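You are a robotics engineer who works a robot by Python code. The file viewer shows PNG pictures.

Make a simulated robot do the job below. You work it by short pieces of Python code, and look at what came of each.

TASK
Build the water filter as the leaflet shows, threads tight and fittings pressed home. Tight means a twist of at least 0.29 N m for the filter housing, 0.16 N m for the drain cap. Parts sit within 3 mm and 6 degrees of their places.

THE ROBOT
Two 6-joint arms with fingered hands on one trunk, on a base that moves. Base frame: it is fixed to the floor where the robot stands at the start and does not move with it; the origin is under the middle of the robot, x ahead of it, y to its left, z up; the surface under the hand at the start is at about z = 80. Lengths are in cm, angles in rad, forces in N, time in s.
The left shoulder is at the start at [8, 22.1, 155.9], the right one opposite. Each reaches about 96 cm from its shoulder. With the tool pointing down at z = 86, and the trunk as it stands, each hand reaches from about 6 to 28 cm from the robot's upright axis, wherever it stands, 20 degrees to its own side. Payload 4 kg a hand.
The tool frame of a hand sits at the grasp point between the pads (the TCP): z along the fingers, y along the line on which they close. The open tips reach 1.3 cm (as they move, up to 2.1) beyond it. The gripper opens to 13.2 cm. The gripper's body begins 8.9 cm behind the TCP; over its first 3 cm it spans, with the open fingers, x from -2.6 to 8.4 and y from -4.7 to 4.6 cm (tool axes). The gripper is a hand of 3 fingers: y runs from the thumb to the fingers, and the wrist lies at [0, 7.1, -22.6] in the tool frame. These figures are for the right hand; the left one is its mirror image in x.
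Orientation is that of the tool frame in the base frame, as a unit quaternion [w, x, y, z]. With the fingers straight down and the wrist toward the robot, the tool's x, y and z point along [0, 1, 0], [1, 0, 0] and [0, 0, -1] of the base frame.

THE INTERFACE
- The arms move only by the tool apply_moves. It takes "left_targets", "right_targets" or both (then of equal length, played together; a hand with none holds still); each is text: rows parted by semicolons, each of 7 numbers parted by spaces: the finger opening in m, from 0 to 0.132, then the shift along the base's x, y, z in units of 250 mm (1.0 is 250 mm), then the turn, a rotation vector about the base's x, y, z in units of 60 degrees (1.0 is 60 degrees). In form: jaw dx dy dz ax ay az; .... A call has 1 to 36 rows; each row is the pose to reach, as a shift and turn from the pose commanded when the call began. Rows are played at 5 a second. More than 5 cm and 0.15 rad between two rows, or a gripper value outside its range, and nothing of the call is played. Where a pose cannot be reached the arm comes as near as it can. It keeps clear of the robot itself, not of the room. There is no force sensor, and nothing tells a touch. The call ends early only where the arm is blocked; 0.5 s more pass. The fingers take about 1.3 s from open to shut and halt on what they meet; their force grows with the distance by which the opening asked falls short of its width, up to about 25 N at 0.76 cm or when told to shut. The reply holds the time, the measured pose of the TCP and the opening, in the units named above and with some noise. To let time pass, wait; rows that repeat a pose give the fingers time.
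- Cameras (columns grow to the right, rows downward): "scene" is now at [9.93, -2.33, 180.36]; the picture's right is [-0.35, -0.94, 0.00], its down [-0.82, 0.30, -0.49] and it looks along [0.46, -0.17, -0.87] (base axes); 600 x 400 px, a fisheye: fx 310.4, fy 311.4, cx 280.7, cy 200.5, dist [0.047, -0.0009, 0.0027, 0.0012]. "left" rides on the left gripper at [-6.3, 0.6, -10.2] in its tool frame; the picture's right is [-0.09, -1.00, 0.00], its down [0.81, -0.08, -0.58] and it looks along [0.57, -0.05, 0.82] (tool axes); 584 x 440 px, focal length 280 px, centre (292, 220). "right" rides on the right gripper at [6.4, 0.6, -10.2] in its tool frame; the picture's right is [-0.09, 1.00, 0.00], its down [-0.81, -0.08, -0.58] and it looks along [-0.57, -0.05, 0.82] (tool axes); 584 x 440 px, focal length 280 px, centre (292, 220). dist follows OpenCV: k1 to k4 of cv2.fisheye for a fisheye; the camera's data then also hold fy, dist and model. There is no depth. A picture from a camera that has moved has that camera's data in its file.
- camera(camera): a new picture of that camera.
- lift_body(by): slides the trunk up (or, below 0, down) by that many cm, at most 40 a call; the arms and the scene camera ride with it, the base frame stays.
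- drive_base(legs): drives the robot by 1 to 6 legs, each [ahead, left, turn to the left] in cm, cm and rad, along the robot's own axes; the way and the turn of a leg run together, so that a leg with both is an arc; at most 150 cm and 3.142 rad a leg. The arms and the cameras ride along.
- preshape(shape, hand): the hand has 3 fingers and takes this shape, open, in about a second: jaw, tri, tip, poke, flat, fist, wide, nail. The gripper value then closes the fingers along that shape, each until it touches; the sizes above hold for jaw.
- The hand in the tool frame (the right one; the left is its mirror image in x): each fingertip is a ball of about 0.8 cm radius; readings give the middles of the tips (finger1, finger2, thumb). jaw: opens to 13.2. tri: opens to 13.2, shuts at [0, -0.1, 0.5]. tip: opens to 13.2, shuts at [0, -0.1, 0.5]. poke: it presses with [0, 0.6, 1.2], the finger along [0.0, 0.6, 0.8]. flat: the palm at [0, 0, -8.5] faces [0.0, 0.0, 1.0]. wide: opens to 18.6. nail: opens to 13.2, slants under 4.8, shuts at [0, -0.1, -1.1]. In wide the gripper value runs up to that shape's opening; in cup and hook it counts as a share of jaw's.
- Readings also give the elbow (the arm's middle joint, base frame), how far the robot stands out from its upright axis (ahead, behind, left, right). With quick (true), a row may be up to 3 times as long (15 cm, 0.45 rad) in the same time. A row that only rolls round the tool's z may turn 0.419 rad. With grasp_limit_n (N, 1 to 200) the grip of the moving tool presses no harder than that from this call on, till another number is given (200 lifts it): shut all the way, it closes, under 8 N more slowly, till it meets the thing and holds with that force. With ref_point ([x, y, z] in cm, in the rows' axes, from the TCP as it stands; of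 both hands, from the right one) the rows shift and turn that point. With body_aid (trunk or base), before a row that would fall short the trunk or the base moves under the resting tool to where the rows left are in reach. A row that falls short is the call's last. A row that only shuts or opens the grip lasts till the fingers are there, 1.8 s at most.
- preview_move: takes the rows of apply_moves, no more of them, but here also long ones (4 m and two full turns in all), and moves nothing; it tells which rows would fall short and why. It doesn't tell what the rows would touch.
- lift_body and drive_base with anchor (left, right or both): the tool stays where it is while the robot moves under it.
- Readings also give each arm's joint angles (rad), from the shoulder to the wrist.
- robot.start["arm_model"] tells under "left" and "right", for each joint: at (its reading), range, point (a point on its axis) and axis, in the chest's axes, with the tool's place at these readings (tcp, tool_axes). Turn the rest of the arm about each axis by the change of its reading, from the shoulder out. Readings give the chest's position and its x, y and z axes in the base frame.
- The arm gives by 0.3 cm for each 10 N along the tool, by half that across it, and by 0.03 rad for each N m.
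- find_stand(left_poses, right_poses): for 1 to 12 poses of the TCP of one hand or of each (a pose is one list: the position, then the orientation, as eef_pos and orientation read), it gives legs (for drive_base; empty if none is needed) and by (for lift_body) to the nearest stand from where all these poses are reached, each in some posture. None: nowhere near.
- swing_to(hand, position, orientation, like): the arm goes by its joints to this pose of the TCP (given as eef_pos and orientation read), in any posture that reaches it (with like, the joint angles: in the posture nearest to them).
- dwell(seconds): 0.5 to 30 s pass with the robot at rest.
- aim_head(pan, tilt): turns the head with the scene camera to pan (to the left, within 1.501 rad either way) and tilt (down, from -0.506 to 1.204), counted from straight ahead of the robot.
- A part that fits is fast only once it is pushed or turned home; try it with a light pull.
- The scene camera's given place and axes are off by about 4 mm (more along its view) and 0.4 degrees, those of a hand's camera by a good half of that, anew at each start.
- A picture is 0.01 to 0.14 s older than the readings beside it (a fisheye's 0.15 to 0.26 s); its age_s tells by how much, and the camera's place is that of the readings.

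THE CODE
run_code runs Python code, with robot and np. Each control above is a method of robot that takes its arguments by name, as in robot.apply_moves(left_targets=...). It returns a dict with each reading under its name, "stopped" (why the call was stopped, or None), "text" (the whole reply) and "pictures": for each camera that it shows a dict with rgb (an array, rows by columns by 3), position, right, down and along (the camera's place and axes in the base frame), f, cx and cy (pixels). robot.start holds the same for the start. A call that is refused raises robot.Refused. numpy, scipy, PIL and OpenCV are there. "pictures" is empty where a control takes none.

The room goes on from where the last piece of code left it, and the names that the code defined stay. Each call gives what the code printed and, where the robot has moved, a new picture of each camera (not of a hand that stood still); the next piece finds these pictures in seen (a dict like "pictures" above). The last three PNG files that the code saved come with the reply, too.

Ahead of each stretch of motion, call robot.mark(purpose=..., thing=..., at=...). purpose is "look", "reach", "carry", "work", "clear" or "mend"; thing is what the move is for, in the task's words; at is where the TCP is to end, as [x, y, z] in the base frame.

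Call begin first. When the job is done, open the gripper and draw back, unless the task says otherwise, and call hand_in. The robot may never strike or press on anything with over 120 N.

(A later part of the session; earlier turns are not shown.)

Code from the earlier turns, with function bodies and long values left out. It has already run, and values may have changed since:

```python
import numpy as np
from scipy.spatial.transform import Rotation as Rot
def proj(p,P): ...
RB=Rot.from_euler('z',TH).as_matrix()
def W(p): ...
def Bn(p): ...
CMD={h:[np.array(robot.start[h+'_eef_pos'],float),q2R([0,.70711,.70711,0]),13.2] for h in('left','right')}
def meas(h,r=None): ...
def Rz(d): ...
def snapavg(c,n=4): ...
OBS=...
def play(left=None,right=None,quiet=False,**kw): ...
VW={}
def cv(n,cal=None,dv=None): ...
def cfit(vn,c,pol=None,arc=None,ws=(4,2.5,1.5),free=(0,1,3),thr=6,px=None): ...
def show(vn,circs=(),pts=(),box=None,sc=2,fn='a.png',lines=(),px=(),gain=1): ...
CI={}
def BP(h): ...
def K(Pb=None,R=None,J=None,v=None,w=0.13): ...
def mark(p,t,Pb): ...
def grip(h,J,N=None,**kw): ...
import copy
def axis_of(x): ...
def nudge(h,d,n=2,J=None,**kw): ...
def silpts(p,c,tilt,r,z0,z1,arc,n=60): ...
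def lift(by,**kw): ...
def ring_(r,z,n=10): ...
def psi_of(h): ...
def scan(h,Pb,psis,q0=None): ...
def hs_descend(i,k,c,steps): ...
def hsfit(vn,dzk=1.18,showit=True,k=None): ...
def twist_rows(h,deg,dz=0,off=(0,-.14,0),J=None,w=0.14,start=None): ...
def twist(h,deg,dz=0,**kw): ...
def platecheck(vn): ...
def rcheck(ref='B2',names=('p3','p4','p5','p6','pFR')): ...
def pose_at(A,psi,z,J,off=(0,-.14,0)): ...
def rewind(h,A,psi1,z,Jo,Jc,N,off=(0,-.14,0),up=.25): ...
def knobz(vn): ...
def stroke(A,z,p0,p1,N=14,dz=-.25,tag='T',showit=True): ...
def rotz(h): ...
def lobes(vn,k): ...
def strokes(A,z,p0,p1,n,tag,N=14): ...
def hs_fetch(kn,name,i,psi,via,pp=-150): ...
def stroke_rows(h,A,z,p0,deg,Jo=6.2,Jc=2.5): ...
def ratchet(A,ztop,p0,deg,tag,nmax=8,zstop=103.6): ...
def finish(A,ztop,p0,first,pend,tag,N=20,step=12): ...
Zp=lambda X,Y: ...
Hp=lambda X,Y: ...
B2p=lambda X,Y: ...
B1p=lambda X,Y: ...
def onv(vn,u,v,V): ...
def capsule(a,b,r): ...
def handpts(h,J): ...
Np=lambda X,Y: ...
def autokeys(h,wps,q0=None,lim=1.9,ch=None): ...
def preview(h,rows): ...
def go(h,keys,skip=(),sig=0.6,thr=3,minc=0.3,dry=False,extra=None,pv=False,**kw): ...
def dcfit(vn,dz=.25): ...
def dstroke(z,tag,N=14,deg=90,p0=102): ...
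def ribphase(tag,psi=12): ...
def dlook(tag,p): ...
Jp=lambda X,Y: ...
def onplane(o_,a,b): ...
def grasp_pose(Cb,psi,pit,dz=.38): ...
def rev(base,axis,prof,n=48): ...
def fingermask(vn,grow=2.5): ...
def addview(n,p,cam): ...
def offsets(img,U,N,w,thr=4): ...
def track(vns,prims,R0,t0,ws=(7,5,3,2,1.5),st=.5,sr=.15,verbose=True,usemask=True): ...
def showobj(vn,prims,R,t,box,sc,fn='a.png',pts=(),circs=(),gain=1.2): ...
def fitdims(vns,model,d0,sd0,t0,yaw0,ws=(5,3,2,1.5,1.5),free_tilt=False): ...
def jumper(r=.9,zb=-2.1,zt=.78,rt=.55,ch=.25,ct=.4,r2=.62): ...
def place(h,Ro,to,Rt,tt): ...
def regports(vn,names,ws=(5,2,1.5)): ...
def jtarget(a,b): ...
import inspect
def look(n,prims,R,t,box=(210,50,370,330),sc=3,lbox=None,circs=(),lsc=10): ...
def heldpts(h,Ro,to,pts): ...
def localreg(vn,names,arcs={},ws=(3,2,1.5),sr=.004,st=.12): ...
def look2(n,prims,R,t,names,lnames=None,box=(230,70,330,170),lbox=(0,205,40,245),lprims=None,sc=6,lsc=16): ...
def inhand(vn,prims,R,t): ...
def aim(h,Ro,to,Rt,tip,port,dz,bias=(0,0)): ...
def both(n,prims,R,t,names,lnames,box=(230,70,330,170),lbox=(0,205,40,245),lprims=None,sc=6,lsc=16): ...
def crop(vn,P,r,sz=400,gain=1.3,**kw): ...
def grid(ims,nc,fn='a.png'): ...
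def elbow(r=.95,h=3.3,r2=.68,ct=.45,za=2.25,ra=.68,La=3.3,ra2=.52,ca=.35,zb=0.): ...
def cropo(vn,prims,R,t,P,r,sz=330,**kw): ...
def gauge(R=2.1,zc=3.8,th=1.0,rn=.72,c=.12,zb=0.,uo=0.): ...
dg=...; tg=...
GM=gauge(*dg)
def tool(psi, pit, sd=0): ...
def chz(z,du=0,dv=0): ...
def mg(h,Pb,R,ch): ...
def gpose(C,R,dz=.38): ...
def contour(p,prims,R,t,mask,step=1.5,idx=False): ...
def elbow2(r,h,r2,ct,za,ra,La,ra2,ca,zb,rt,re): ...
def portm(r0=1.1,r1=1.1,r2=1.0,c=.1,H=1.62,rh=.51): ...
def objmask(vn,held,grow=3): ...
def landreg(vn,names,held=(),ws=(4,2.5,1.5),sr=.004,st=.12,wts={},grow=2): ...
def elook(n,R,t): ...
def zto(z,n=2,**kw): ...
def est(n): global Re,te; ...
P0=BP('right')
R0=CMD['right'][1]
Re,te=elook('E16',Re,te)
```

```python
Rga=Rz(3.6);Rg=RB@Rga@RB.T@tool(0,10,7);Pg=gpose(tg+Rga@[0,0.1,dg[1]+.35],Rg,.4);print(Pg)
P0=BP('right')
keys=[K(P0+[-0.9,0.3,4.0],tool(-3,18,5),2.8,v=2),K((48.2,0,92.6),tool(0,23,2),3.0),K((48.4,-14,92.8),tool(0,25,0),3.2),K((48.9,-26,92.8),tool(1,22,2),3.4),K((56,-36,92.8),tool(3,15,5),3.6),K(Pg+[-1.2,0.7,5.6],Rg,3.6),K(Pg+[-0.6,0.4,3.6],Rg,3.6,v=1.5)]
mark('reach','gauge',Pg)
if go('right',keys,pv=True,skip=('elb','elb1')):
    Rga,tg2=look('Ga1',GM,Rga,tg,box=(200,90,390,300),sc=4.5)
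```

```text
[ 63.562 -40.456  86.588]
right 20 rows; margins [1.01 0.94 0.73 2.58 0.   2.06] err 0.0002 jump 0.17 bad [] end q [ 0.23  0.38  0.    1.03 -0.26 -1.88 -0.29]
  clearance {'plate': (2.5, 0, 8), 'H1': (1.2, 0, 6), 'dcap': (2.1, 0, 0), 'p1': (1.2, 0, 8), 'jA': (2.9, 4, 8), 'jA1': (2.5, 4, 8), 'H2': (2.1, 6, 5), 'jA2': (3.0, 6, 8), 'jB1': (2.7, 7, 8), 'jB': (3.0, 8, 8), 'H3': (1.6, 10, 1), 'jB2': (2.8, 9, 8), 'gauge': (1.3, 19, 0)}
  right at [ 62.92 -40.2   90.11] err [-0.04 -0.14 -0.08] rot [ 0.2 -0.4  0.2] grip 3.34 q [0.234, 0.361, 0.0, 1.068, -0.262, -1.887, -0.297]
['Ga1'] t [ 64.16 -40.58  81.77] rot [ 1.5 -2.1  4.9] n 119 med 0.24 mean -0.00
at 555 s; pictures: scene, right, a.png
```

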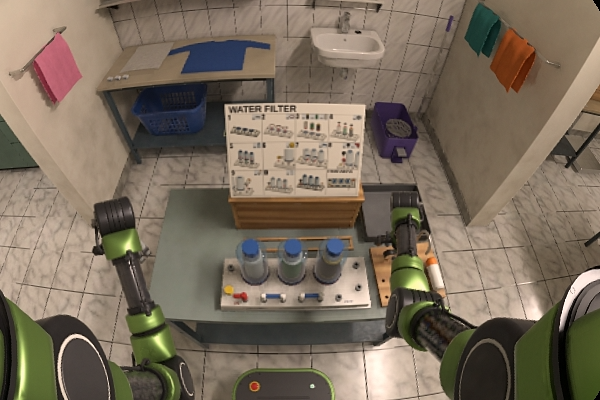

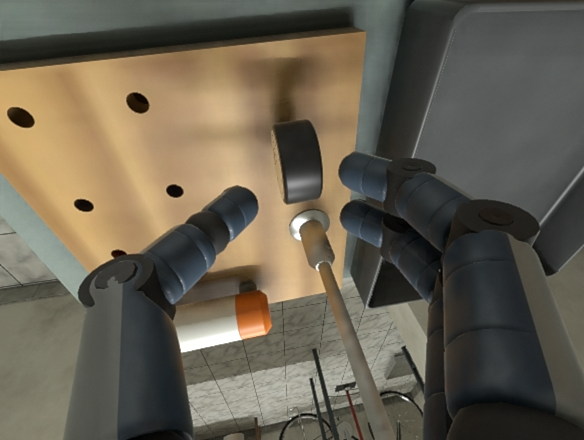

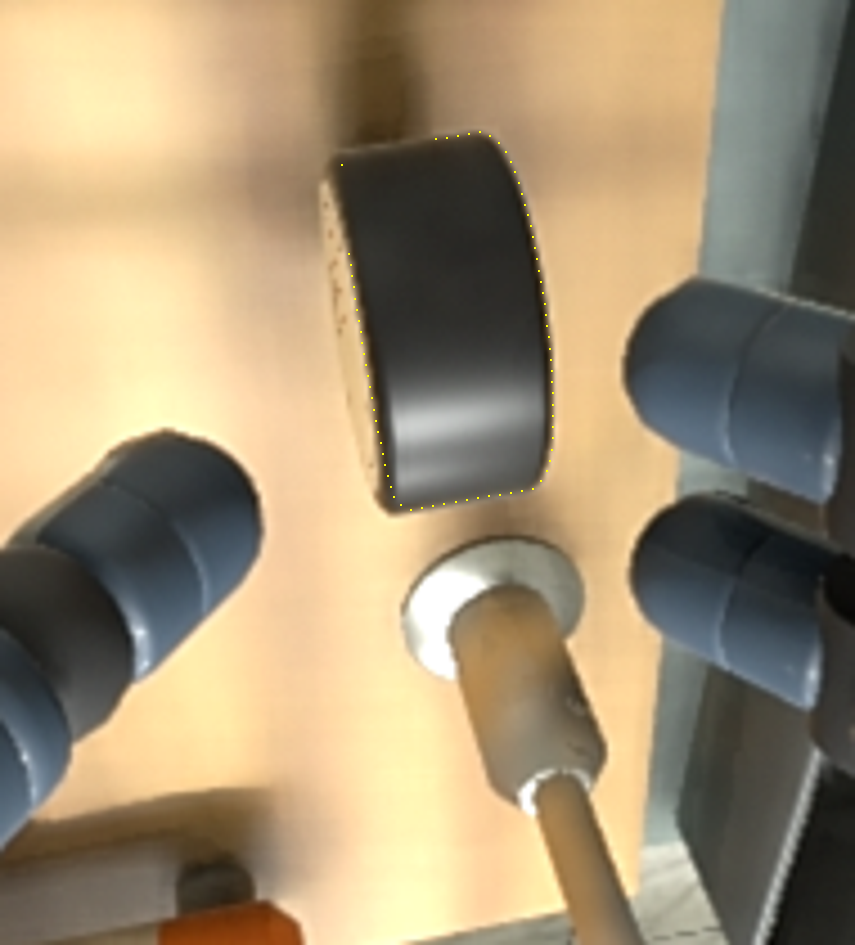

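```python
def gauge2(R,zc,th,rn,c,zb,uo,rd,ud):
    return gauge(R,zc,th,rn,c,zb,uo)+[rev((uo-ud,0,zc),(-1,0,0),[(0,rd)],n=72)]
tg,Rga,dg2=fitdims(['B1','B4','J1','K1','K2','K3','Ga1'],gauge2,[2.2,3.85,1.0,.78,.12,0,0,2.0,1.02],[.1,.2,.1,.1,.05,.01,.05,.1,.1],[63.8,-40.6,82.0],3.6,ws=(4,3,2,1.5,1.5))
GM=gauge2(*dg2)
R_,t_=track('Ga1',GM,Rga,tg,ws=(3,2,1.5),sr=.01)
grid([cropo(v_,GM,Rga,tg,tg+[0,0,3.4],3.6,440) for v_ in ['B1','J1','K1','K2','K3']]+[cropo('Ga1',GM,R_,t_,tg+[0,0,3.8],3.0,440)],3)
```

```text
t [ 63.72 -40.61  81.95] yaw [ 3.5  0.  -0. ] dims [2.186 3.839 1.02  0.785 0.182 0.    0.015 1.924 1.055] shifts [-0.02 -0.01 -0.01  0.03  0.05  0.    0.02  0.02 -0.13  0.11 -0.02 -0.11  0.1  -0.02] n 1382 med 0.15
['Ga1'] t [ 63.81 -40.6   81.95] rot [-0.   0.   3.4] n 128 med 0.11 mean -0.01
at 555 s; pictures: a.png
```

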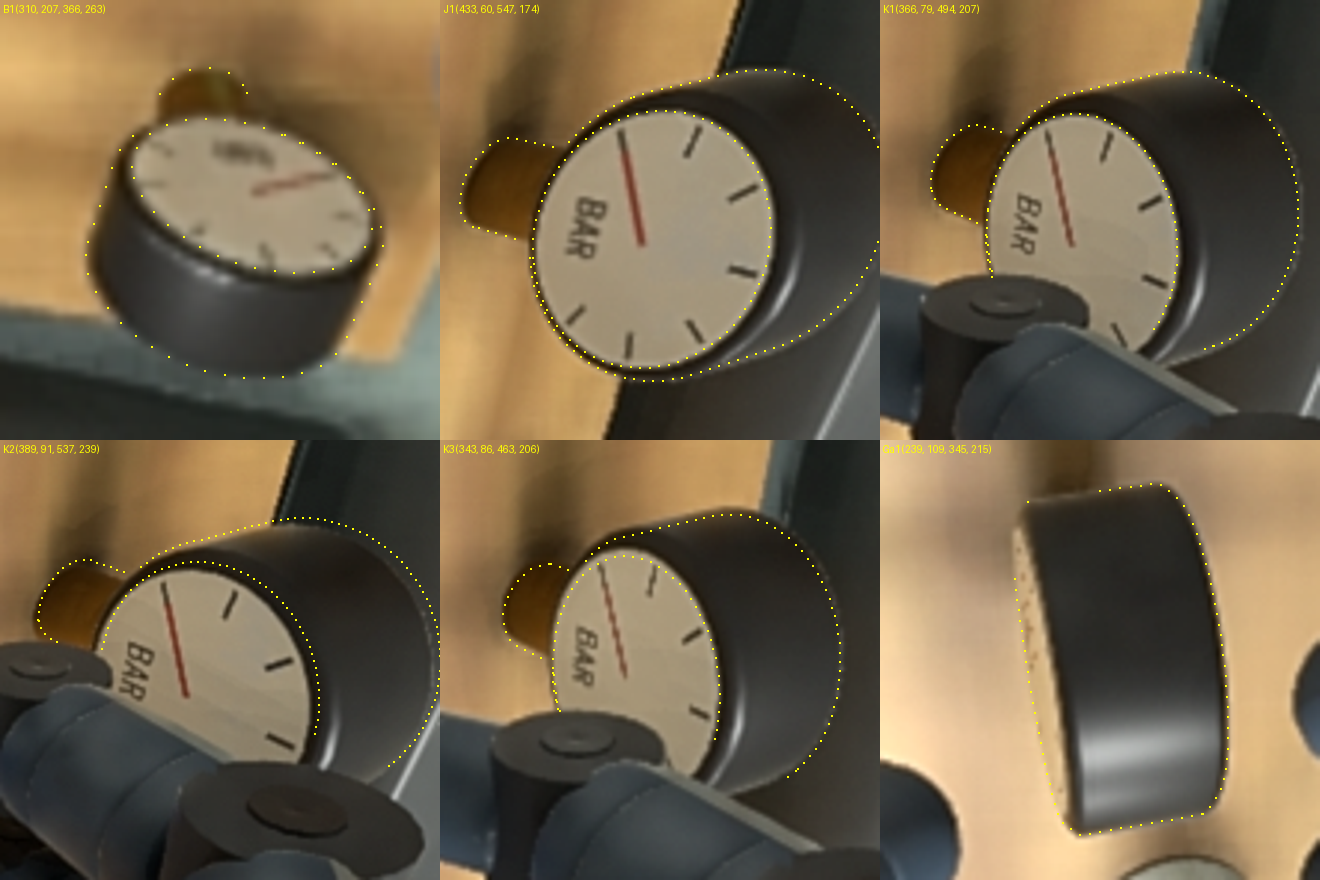

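```python
exec(inspect.getsource(contour).replace('>.12','>.035'))
tg=np.array([63.79,-40.6,81.95]);Rga=Rz(3.4)
Rg=RB@Rga@RB.T@tool(0,10,7);Pg=gpose(tg+Rga@[0,0.1,dg2[1]+.35],Rg,.4)+[0.0,.14,.08];print(Pg)
OBS['gauge']=('box',(62.75,-42.8,82),(64.85,-38.4,88.0))
go('right',[K(Pg+[-0.05,0.1,2.6],Rg,3.6,v=1.0),K(Pg,Rg,3.6,v=1.2)],minc=0.2)
addview('Ga2',snapavg('right'),'right');Rga,tg=track('Ga2',GM,Rga,tg,ws=(4,3,2,1.5),sr=.01)
Pm,Rm=meas('right');print('disc centre in tool',np.round(Rm.T@(W(tg+Rga@[0,0,dg2[1]])-Pm),2))
grip('right',0.0,N=9)
addview('Ga3',snapavg('right'),'right');R_,t_=track('Ga3',GM,Rga,tg,ws=(4,3,2,1.5),sr=.03)
grid([cropo('Ga2',GM,Rga,tg,tg+[0,0,3.4],3.6,640),cropo('Ga3',GM,R_,t_,tg+[0,0,3.4],3.6,640)],2)
```

```text
[ 63.712 -40.316  86.61 ]
right 6 rows; margins [1.64 1.54 0.76 2.6  0.13 2.72] err 0.0001 jump 0.06 bad [] end q [ 0.23  0.46  0.    0.79 -0.25 -1.73 -0.24]
  clearance {'gauge': (0.6, 2, 0), 'board': (2.8, 5, 8)}
  right at [ 63.88 -40.51  86.54] err [ 0.16 -0.19 -0.07] rot [ 0.1 -0.6  0.4] grip 3.34 q [0.234, 0.442, 0.0, 0.831, -0.253, -1.735, -0.257]
['Ga2'] t [ 63.77 -40.72  81.74] rot [ 0.1 -0.4  3.9] n 148 med 0.15 mean 0.04
disc centre in tool [-0.1  -0.32  0.93]
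  right at [ 63.85 -40.5   86.52] err [ 0.14 -0.19 -0.09] rot [ 0.1 -0.6  0.4] grip 1.66 q [0.234, 0.44, 0.0, 0.831, -0.253, -1.735, -0.257]
['Ga3'] t [ 63.89 -40.76  81.82] rot [-0.1  0.4  4.6] n 100 med 0.24 mean -0.00
at 558 s; pictures: scene, right, a.png
```

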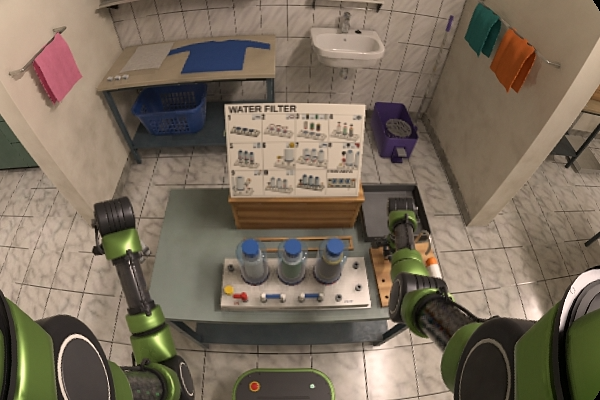

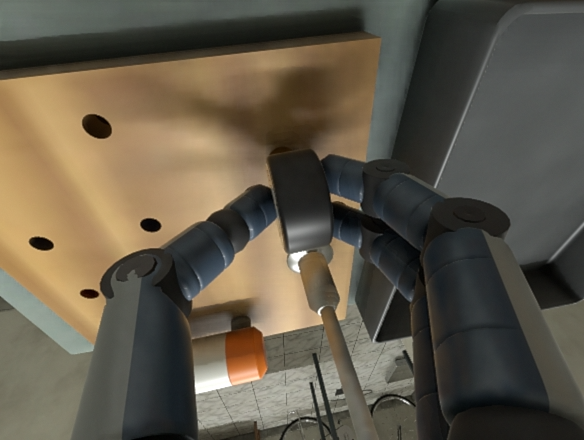

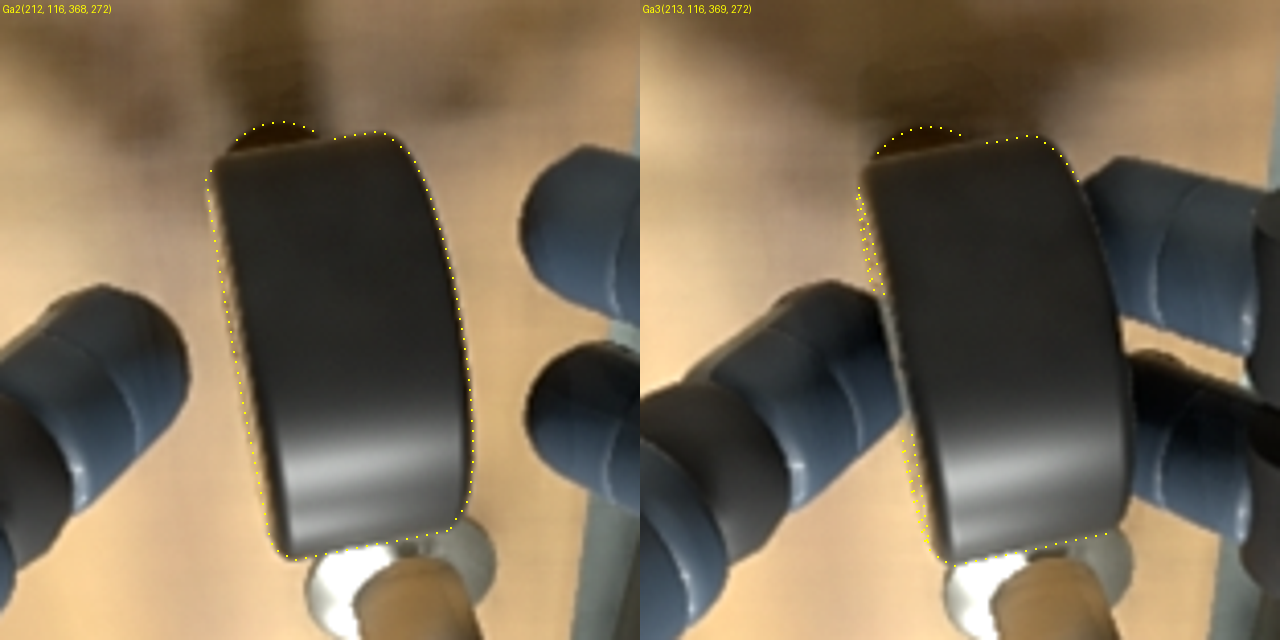

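```python
OBS.pop('gauge')
mark('carry','gauge',[60.3,14.1,90.2])
P0=BP('right')
go('right',[K(P0+[-0.06,0,1.5],v=0.8),K(P0+[-0.1,0,3.0],v=1.5)])
addview('Ga4',snapavg('right'),'right')
tg_,Rg_,dg2=fitdims(['J1','K1','K2','K3','Ga1','Ga2'],gauge2,dg2,[.1,.2,.1,.1,.05,.01,.05,.1,.1],[63.75,-40.62,81.93],3.5,ws=(3,2,1.5,1.5))
GM=gauge2(*dg2)
for v_ in('Ga1','Ga2','Ga3'):R_,t_=track(v_,GM,Rg_,tg_,ws=(3,2,1.5),sr=.02)
Rga,tg=track('Ga4',GM,R_,t_+[0,0,3],ws=(5,3,2,1.5),sr=.04)
grid([cropo('Ga4',GM,Rga,tg,tg+[0,0,3.4],3.6,640),crop('Ga4',tg+[0,0,0],1.6,640,gain=2)],2)
```

```text
right 5 rows; margins [1.64 1.56 0.77 2.6  0.16 2.73] err 0.0001 jump 0.05 bad [] end q [ 0.23  0.41  0.    0.97 -0.26 -1.85 -0.27]
  clearance {}
  right at [ 63.75 -40.41  89.55] err [ 0.13 -0.1  -0.06] rot [ 0.3 -0.6  0.4] grip 1.57 q [0.234, 0.393, 0.0, 1.0, -0.26, -1.852, -0.288]
t [ 63.81 -40.67  81.82] yaw [3.1 0.  0. ] dims [ 2.22   3.884  0.917  0.792  0.117 -0.     0.028  1.941  1.097] shifts [ 0.09 -0.02  0.04  0.   -0.1   0.11 -0.02 -0.12  0.08 -0.03 -0.05  0.02] n 1301 med 0.17
['Ga1'] t [ 63.87 -40.69  81.77] rot [-0.1  0.4  3. ] n 190 med 0.13 mean 0.00
['Ga2'] t [ 63.78 -40.8   81.61] rot [-0.   0.4  2.9] n 243 med 0.16 mean 0.01
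['Ga3'] t [ 63.92 -40.81  81.66] rot [0.3 0.8 4. ] n 141 med 0.37 mean 0.04
['Ga4'] t [ 63.63 -40.69  84.75] rot [0.7 2.4 6.2] n 136 med 0.37 mean -0.02
at 559 s; pictures: scene, right, a.png
```

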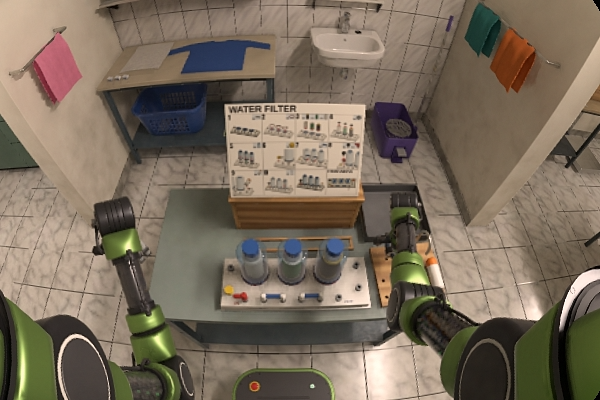

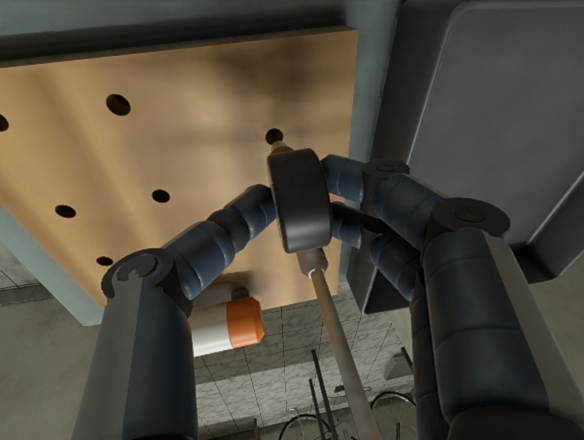

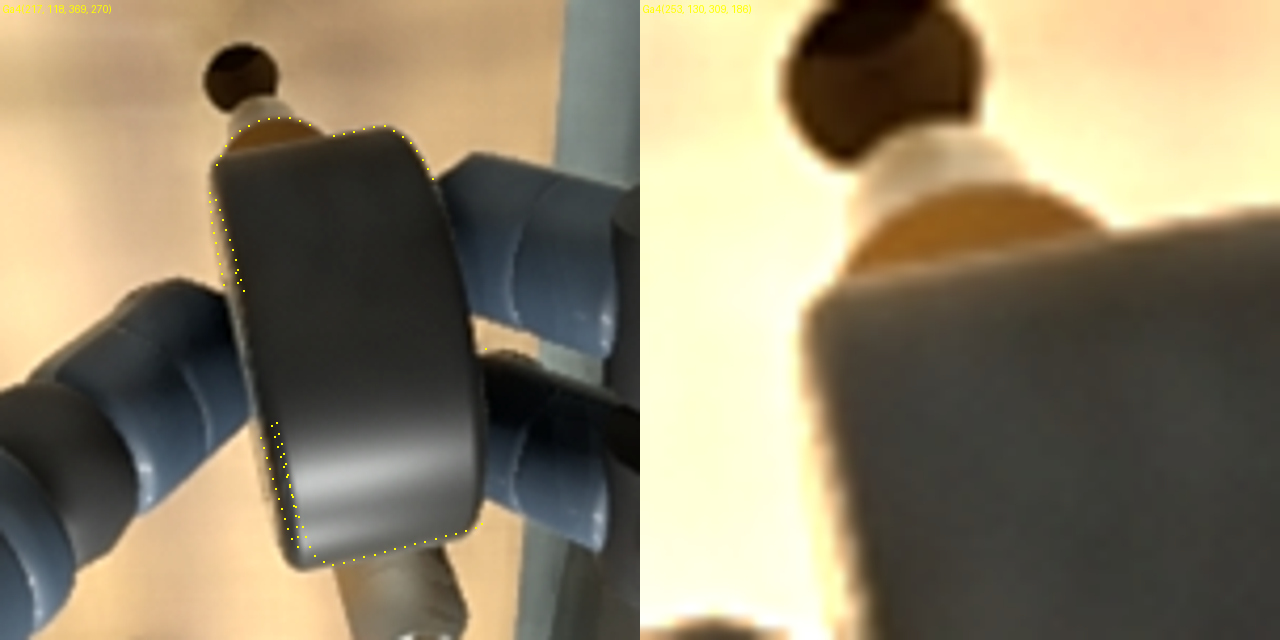

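```python
def gauge3(R,zc,th,rn,c,Ls=1.25,rs=.46):
    return gauge(R,zc,th,rn,c)+[rev((0,0,0),(0,0,1),[(-Ls,rs),(0,rs)])]
GM=gauge3(2.17,3.84,1.0,.785,.18);GM0=GM[:2]
for v_ in('Ga2','Ga3'):R_,t_=track(v_,GM0,Rz(3.4),np.array([63.78,-40.66,81.9]),ws=(3,2,1.5),sr=.02)
Rga,tg=track('Ga4',GM,R_,t_+[-.12,.09,3.03],ws=(3,2,1.5),sr=.02)
grid([cropo('Ga4',GM,Rga,tg,tg+[0,0,3.4],3.6,640),cropo('Ga4',GM,Rga,tg,tg+[0,0,0],1.6,640,gain=1.2)],2)
GH=heldpts('right',Rga,tg,[(0,0,-.8,.5),(0,0,.8,.85),(0,0,2.5,1.1),(0,1.2,3.84,1.2),(0,-1.2,3.84,1.2),(0,0,5,1.2)])
Rt=Rz(-0.2);(P,R),tt=aim('right',Rga,tg,Rt,[0,0,-1.25],'pBL',0.6);print(P,np.round(RB.T@R,2))
for z_ in(143.5,144.5,145.5):print(z_,mg('right',P,R,chz(z_)),mg('right',P-[0,0,2.4],R,chz(z_)))
```

```text
['Ga2'] t [ 63.9  -40.67  81.82] rot [-0.1 -1.5  4.6] n 185 med 0.24 mean -0.02
['Ga3'] t [ 63.84 -40.69  81.88] rot [0.2 1.  3.7] n 79 med 0.24 mean 0.00
['Ga4'] t [ 63.62 -40.49  85.06] rot [0.4 0.8 4.7] n 93 med 0.37 mean 0.04
[60.268 14.209 92.037] [[ 0.03  0.98  0.18]
 [ 0.99 -0.   -0.13]
 [-0.13  0.19 -0.97]]
143.5 J6 -0.01/0.81 J6  0.07/0.71
144.5 J6  0.02/0.77 J6  0.11/0.65
145.5 J6  0.06/0.73 J6  0.15/0.59
at 559 s; pictures: a.png
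```

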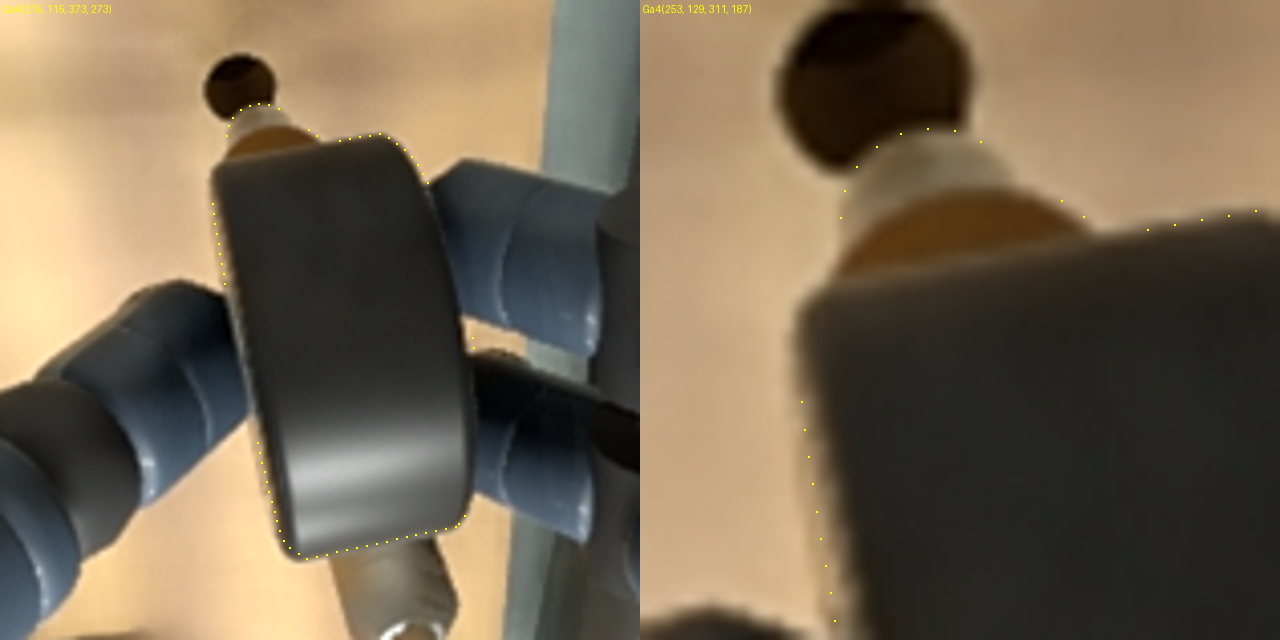

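```python
P0=BP('right');Pw=np.array([58.6,15.0,94.2]);Rw=tool(0,24,6)
for z_ in(155.8,150,145.5):print(z_,mg('right',Pw,Rw,chz(z_)))
keys=[K(P0+[-3,1.5,2.6],tool(3,18,6),v=3),K((54,-33,94.8),tool(2,28,4)),K((48.9,-25,96.0),tool(0,34,2)),K((47.9,-12,96.2),tool(0,36,2)),K((48.0,6,96.2),tool(0,32,4)),K((50.8,13.6,96.0),tool(0,28,6)),K(Pw,Rw,v=3)]
rows=go('right',keys,pv=True,dry=True,extra=GH)
```

```text
155.8 J6  0.36/0.76
150 J6  0.15/1.01
145.5 J6  0.02/1.15
right 21 rows; margins [0.93 0.81 0.57 2.61 0.1  2.04] err 0.0002 jump 0.22 bad [] end q [-0.84  0.63  0.    0.74  0.14 -1.64  0.83]
  clearance {'board': (2.3, 0, 19), 'jB': (2.2, 10, 19), 'jB2': (2.3, 9, 19), 'jB1': (2.2, 10, 19), 'jA2': (2.2, 12, 19), 'jA': (2.1, 13, 19), 'jA1': (2.2, 13, 19), 'elb1': (1.4, 15, 19), 'H1': (2.1, 19, 23), 'elb': (2.2, 15, 19), 'pBL': (2.8, 20, 19)}
at 559 s; pictures: scene
```

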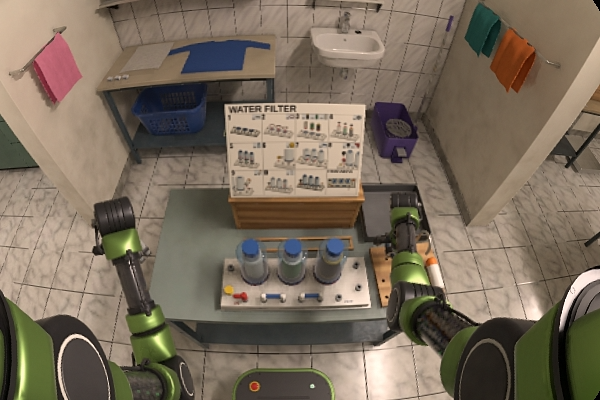

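```python
Pw=np.array([59.5,14.8,93.4]);Rw=tool(0,24,6)
print([mg('right',Pw,Rw,chz(z_)) for z_ in(155.8,150,145.5)],mg('left',BP('left'),CMD['left'][1],chz(145.5)))
keys[-1]=K(Pw,Rw,v=3);keys[-2]=K((50.8,13.8,96.2),tool(0,28,6))
if go('right',keys,pv=True,extra=GH):
    lift(-10.3,anchor='right')
    addview('Ga5',snapavg('right'),'right')
```

```text
['J6  0.41/0.66', 'J6  0.19/0.95', 'J6  0.05/1.10'] J6  0.17/2.28
right 21 rows; margins [0.93 0.81 0.57 2.61 0.1  2.05] err 0.0002 jump 0.22 bad [] end q [-0.82  0.68  0.    0.64  0.13 -1.58  0.81]
  clearance {'board': (2.3, 0, 19), 'jB': (2.2, 10, 19), 'jB2': (2.3, 8, 19), 'jB1': (2.2, 10, 19), 'jA': (2.1, 12, 19), 'jA2': (2.4, 12, 19), 'jA1': (2.1, 13, 19), 'elb': (2.4, 15, 19), 'elb1': (1.8, 15, 19), 'H1': (1.8, 19, 23), 'pBL': (2.0, 20, 19)}
  right at [59.58 14.73 93.36] err [ 0.08 -0.07 -0.04] rot [-0.2  0.1  0.3] grip 1.53 q [-0.824, 0.656, 0.0, 0.679, 0.127, -1.602, 0.813]
stopped None {} base [7.39, -5.76, -0.363] chest [  9.313  -2.895 145.91 ]
  left at [ 54.19  36.11 100.3 ] err [-0.03  0.08 -0.03] rot [ 0.1 -0.   0. ] grip 3.88 q [0.34, -0.01, 0.0, 2.131, -0.387, -1.524, -2.618]
  right at [59.56 14.71 93.41] err [ 0.08 -0.07 -0.04] rot [-0.4 -0.1  0.3] grip 1.54 q [-0.824, 0.583, 0.0, 1.105, 0.136, -1.953, 0.86]
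at 566 s; pictures: scene, right, left
```

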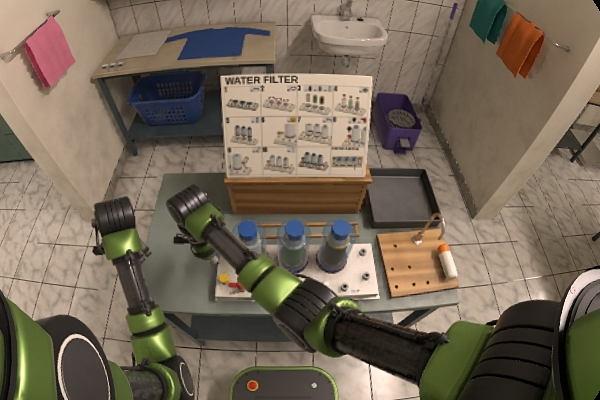

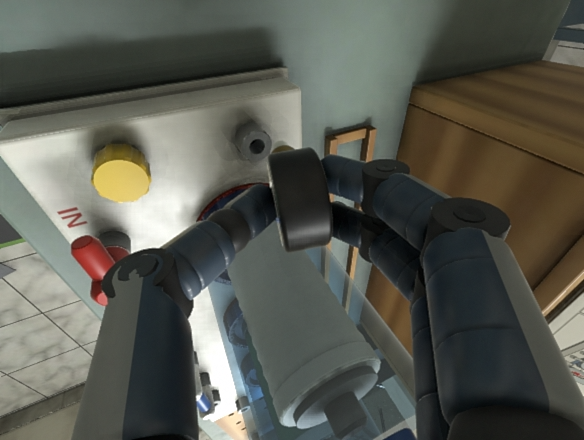

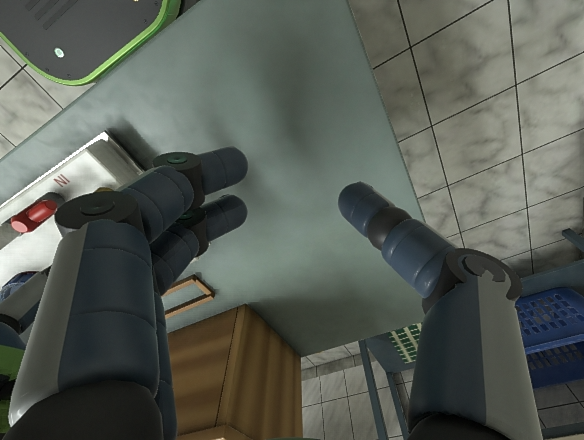

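```python
def carried(vn0,R0,t0,vn1):
    """pose of a thing held fast, from one hand picture to the next"""
    a,b=cv(vn0),cv(vn1);A=np.stack([a['right'],a['down'],a['along']],1);B=np.stack([b['right'],b['down'],b['along']],1)
    return B@A.T@R0,b['position']+B@A.T@(t0-a['position'])
def glook(n,prev,R,t,take=True):
    if take:addview(n,snapavg('right'),'right')
    R,t=carried(prev,R,t,n);R,t=track(n,GM,R,t,ws=(2.5,1.5),sr=.02,st=.15,verbose=False)
    d0=copy.deepcopy(VW[n]);U=landreg(n,['pBL'],[(GM,R,t)]);VW['tmp']=d0;R,t=carried('tmp',R,t,n);VW.pop('tmp')
    print(n,'t',np.round(t,2),'rot',np.round(np.degrees(Rot.from_matrix(R).as_rotvec()),1),'tip',np.round(t+R@[0,0,-1.25]-CI['pBL'][:3],2),'cam z %.2f cmd z %.2f'%(cv(n)['position'][2],BP('right')[2]))
    C=contour(cv(n),GM,R,t,fingermask(n),2.0)[2]
    grid([crop(n,t+[0,0,2.5],4.2,640,px=[U,C]),crop(n,CI['pBL'][:3],1.7,640,px=[U[::3],C],gain=1.6)],2);return R,t
Rga,tg=glook('Ga5','Ga4',Rga,tg,take=False)
(P,R),tt=aim('right',Rga,tg,Rt,[0,0,-1.25],'pBL',0.55);print(P)
go('right',[K(P,R,v=0.6,w=0.07)],extra=GH,pv=True,minc=.2)
Rga,tg=glook('Ga6','Ga5',Rga,tg)
```

```text
Ga5 dv [ 0.03  -0.002  0.147 -0.001  0.001  0.   ] [('pBL', 175, 0.36)]
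Ga5 t [60.87 14.61 88.97] rot [  0.3 -13.7   3. ] tip [0.83 0.62 2.12] cam z 101.81 cmd z 93.45
[60.037 14.243 92.096]
right 6 rows; margins [1.05 1.4  0.7  2.56 0.05 2.14] err 0.0000 jump 0.09 bad [] end q [-0.74  0.76  0.    0.74  0.3  -1.95  0.84]
  clearance {'H1': (1.4, 4, 23), 'pBL': (0.6, 5, 19), 'plate': (2.3, 5, 19)}
  right at [60.26 14.29 92.16] err [0.22 0.05 0.06] rot [-0.3 -0.2  0.2] grip 1.59 q [-0.747, 0.756, 0.0, 0.761, 0.293, -1.957, 0.846]
   Ga6 dv [ 0.025 -0.058  0.121 -0.     0.001  0.   ] [('pBL', 122, 0.32)]
Ga6 t [60.49 14.06 87.52] rot [-0.2 -1.   0.3] tip [0.19 0.05 0.64] cam z 101.09 cmd z 92.10
at 568 s; pictures: scene, right, a.png
```

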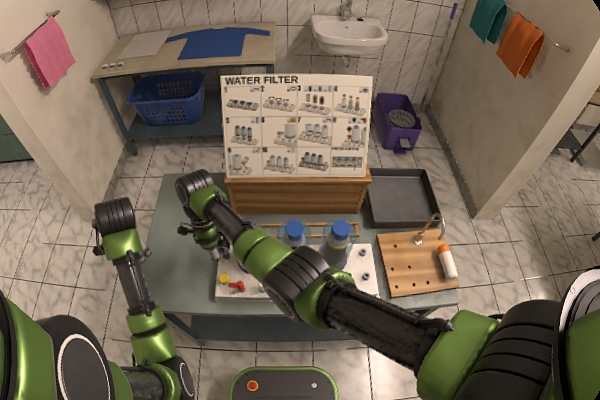

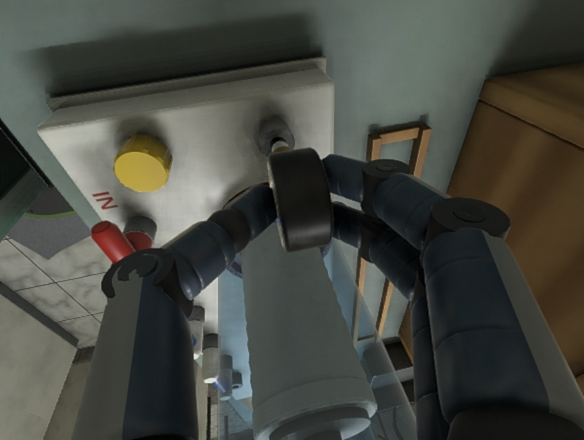

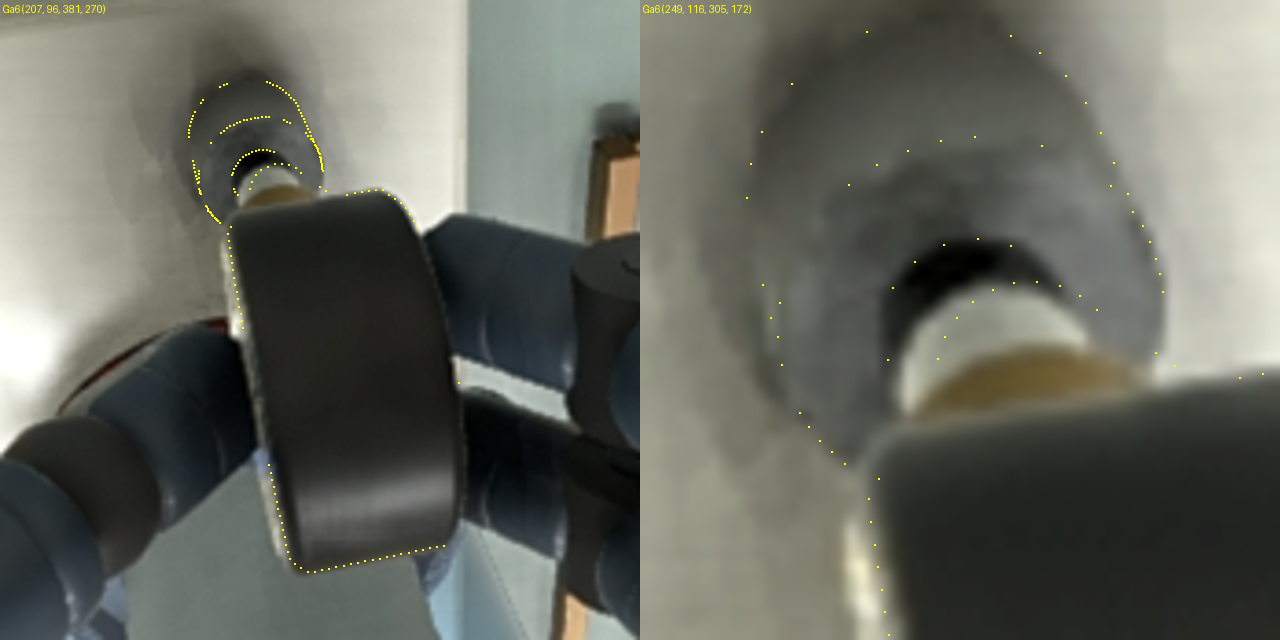

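```python
def tipfit(n,port,z,guess,arc=(35,185),r=.46):
    c,E,rms=cfit(n,np.r_[guess,z,r],pol=None,arc=arc,ws=(3,2,1.5),free=(0,1))
    h,E2,rms2=cfit(n,np.r_[CI[port][:3],.49],pol=None,arc=(45,175),ws=(2,1.5),free=(0,1))
    print('tip-hole',np.round(c[:2]-h[:2],2),'hole',np.round(h[:2]-CI[port][:2],2),len(E),round(rms,2),len(E2),round(rms2,2))
    crop(n,CI[port][:3],1.5,640,circs=[c,h],gain=1.6).save('a.png');return c,h
tip=tg+Rga@[0,0,-1.25]
for z_ in(tip[2]-.2,tip[2]+.2,tip[2]):c_,h_=tipfit('Ga6','pBL',z_,tip[:2]+[-.15,(z_-tip[2])*.5])
```

```text
tip-hole [ 0.03 -0.03] hole [-0. -0.] 48 0.17 48 0.17
tip-hole [-0.01  0.16] hole [-0. -0.] 48 0.13 48 0.17
tip-hole [0.01 0.07] hole [-0. -0.] 48 0.15 48 0.17
at 568 s; pictures: a.png
```

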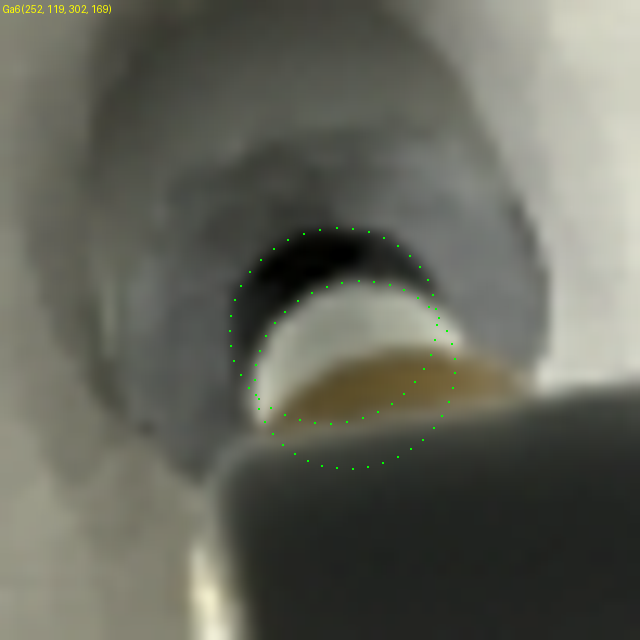

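```python
P0=BP('right');R0=CMD['right'][1]
mark('work','gauge',P0+[0,0,-1.9])
play(right=[(W(P0+d),R0,0.0) for d in np.array([[0,-0.02,-0.25],[0,-0.03,-0.5],[0,-0.03,-0.75],[0,-0.03,-1.0]])])
Rga,tg=glook('Ga7','Ga6',Rga,tg)
```

```text
right at [60.22 14.22 91.08] err [ 0.18  0.01 -0.02] rot [-0.3 -0.2  0.2] grip 1.59 q [-0.747, 0.761, 0.0, 0.719, 0.288, -1.923, 0.836]
   Ga7 dv [-0.13   0.073  0.04  -0.002 -0.001  0.   ] [('pBL', 112, 0.36)]
Ga7 t [60.46 13.93 86.62] rot [-0.8 -1.7  0.1] tip [ 0.16 -0.09 -0.26] cam z 100.18 cmd z 91.10
at 569 s; pictures: scene, right, a.png
```

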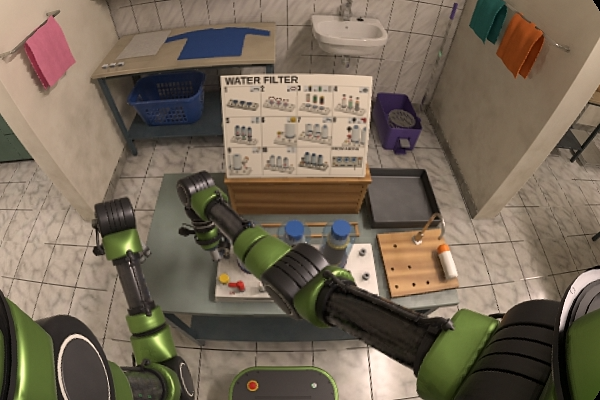

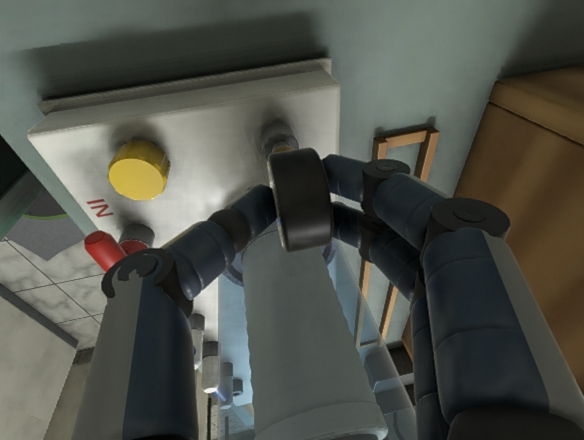

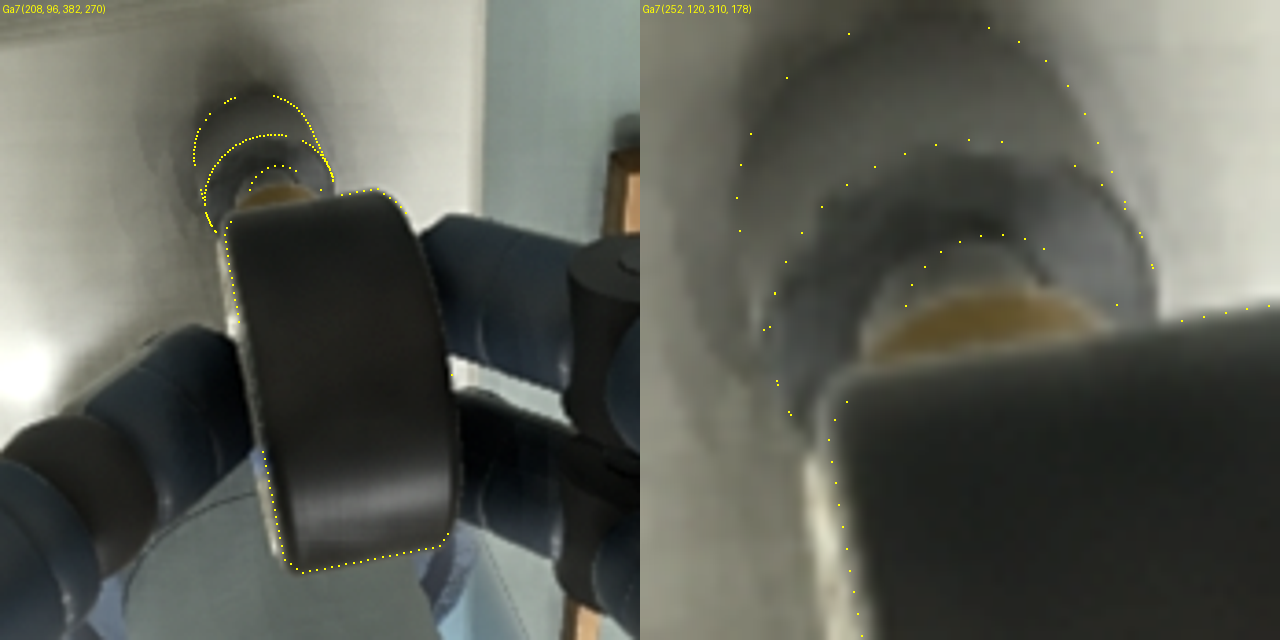

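```python
nudge('right',[0,0,-0.6],3)
e_=Bn(meas('right')[0]-CMD['right'][0])
Rga,tg=glook('Ga8','Ga7',Rga,tg)
if e_[2]<0.2:
    nudge('right',[0,0,-0.95],4,grasp_limit_n=22)
    Rga,tg=glook('Ga9','Ga8',Rga,tg)
```

```text
right at [60.24 14.35 90.42] err [ 0.2   0.13 -0.08] rot [-0.3 -0.2  0.2] grip 1.59 q [-0.747, 0.773, 0.0, 0.679, 0.286, -1.895, 0.827]
   Ga8 dv [-0.047  0.058  0.002 -0.002  0.001  0.001] [('pBL', 76, 0.31)]
Ga8 t [60.53 14.08 86.03] rot [-0.1 -2.2  0.3] tip [ 0.25  0.07 -0.85] cam z 99.57 cmd z 90.50
  right at [60.14 14.23 89.93] err [0.11 0.01 0.38] rot [-0.2 -0.3  0.1] grip 1.71 q [-0.745, 0.785, 0.0, 0.637, 0.283, -1.868, 0.817]
   Ga9 dv [-0.109  0.057 -0.019 -0.002  0.     0.001] [('pBL', 71, 0.49)]
Ga9 t [60.51 13.94 85.59] rot [-0.6 -1.9  0.5] tip [ 0.22 -0.08 -1.29] cam z 99.01 cmd z 89.55
at 571 s; pictures: scene, right, a.png
```

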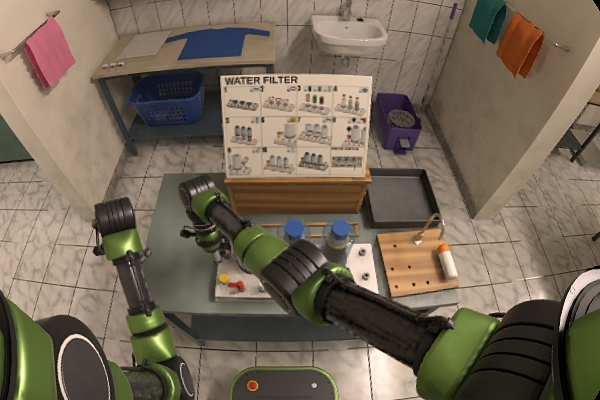

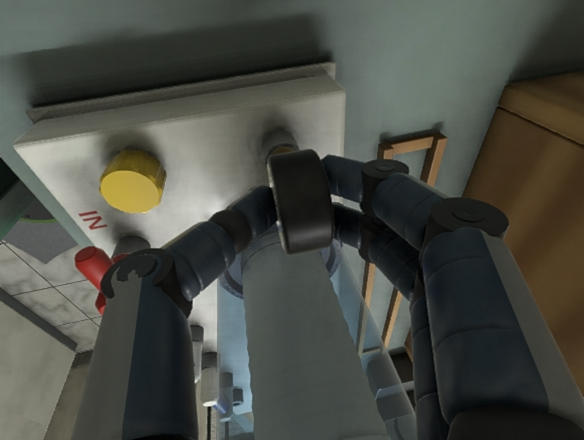

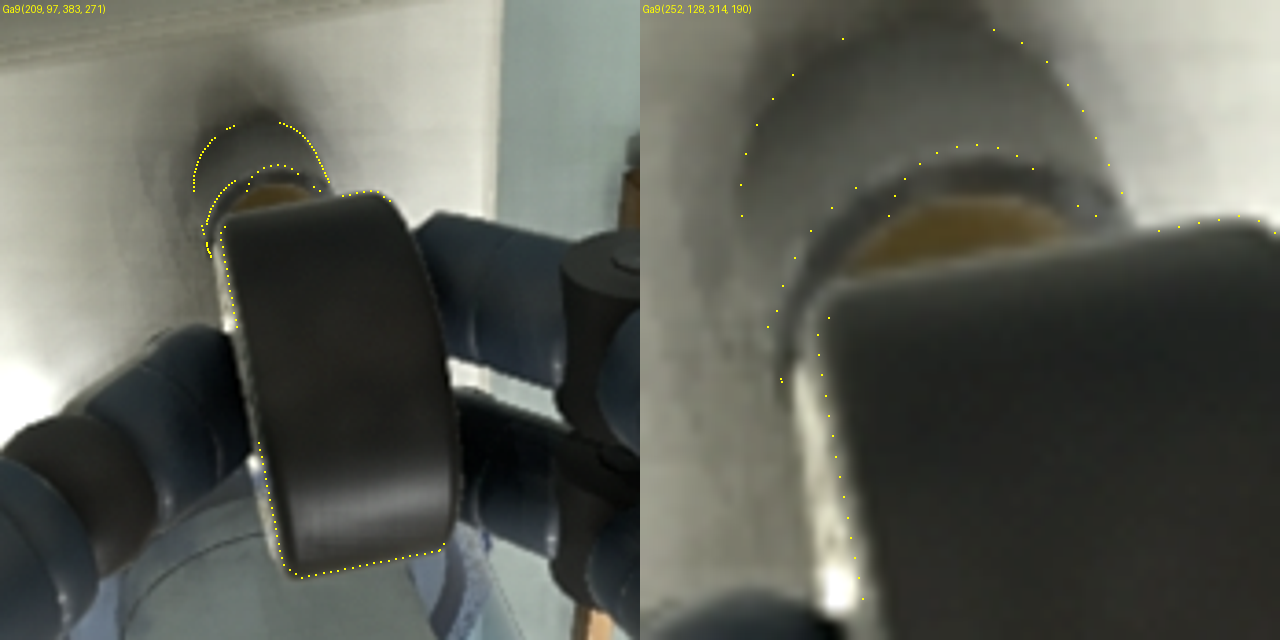

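```python
zto(89.38,2);Rga,tg=glook('Ga10','Ga9',Rga,tg);print(Bn(meas('right')[0]-CMD['right'][0]))
zto(90.18,3);Rga,tg=glook('Ga11','Ga10',Rga,tg);print(Bn(meas('right')[0]-CMD['right'][0]))
grid([crop(n_,CI['pBL'][:3],1.7,640,gain=1.6) for n_ in('Ga10','Ga11')],2,'b.png')
```

```text
Ga10 dv [-0.105  0.047  0.018 -0.002  0.     0.001] [('pBL', 72, 0.46)]
Ga10 t [60.52 13.9  85.57] rot [-1.1 -2.   0.6] tip [ 0.24 -0.13 -1.31] cam z 98.95 cmd z 89.38
[0.124 0.02  0.51 ]
   Ga11 dv [-0.018 -0.067 -0.028  0.001  0.001  0.001] [('pBL', 74, 0.31)]
Ga11 t [60.52 13.92 85.66] rot [-1.2 -2.1  0.5] tip [ 0.23 -0.12 -1.22] cam z 99.10 cmd z 90.18
[ 0.128  0.011 -0.2  ]
at 573 s; pictures: scene, a.png, b.png
```

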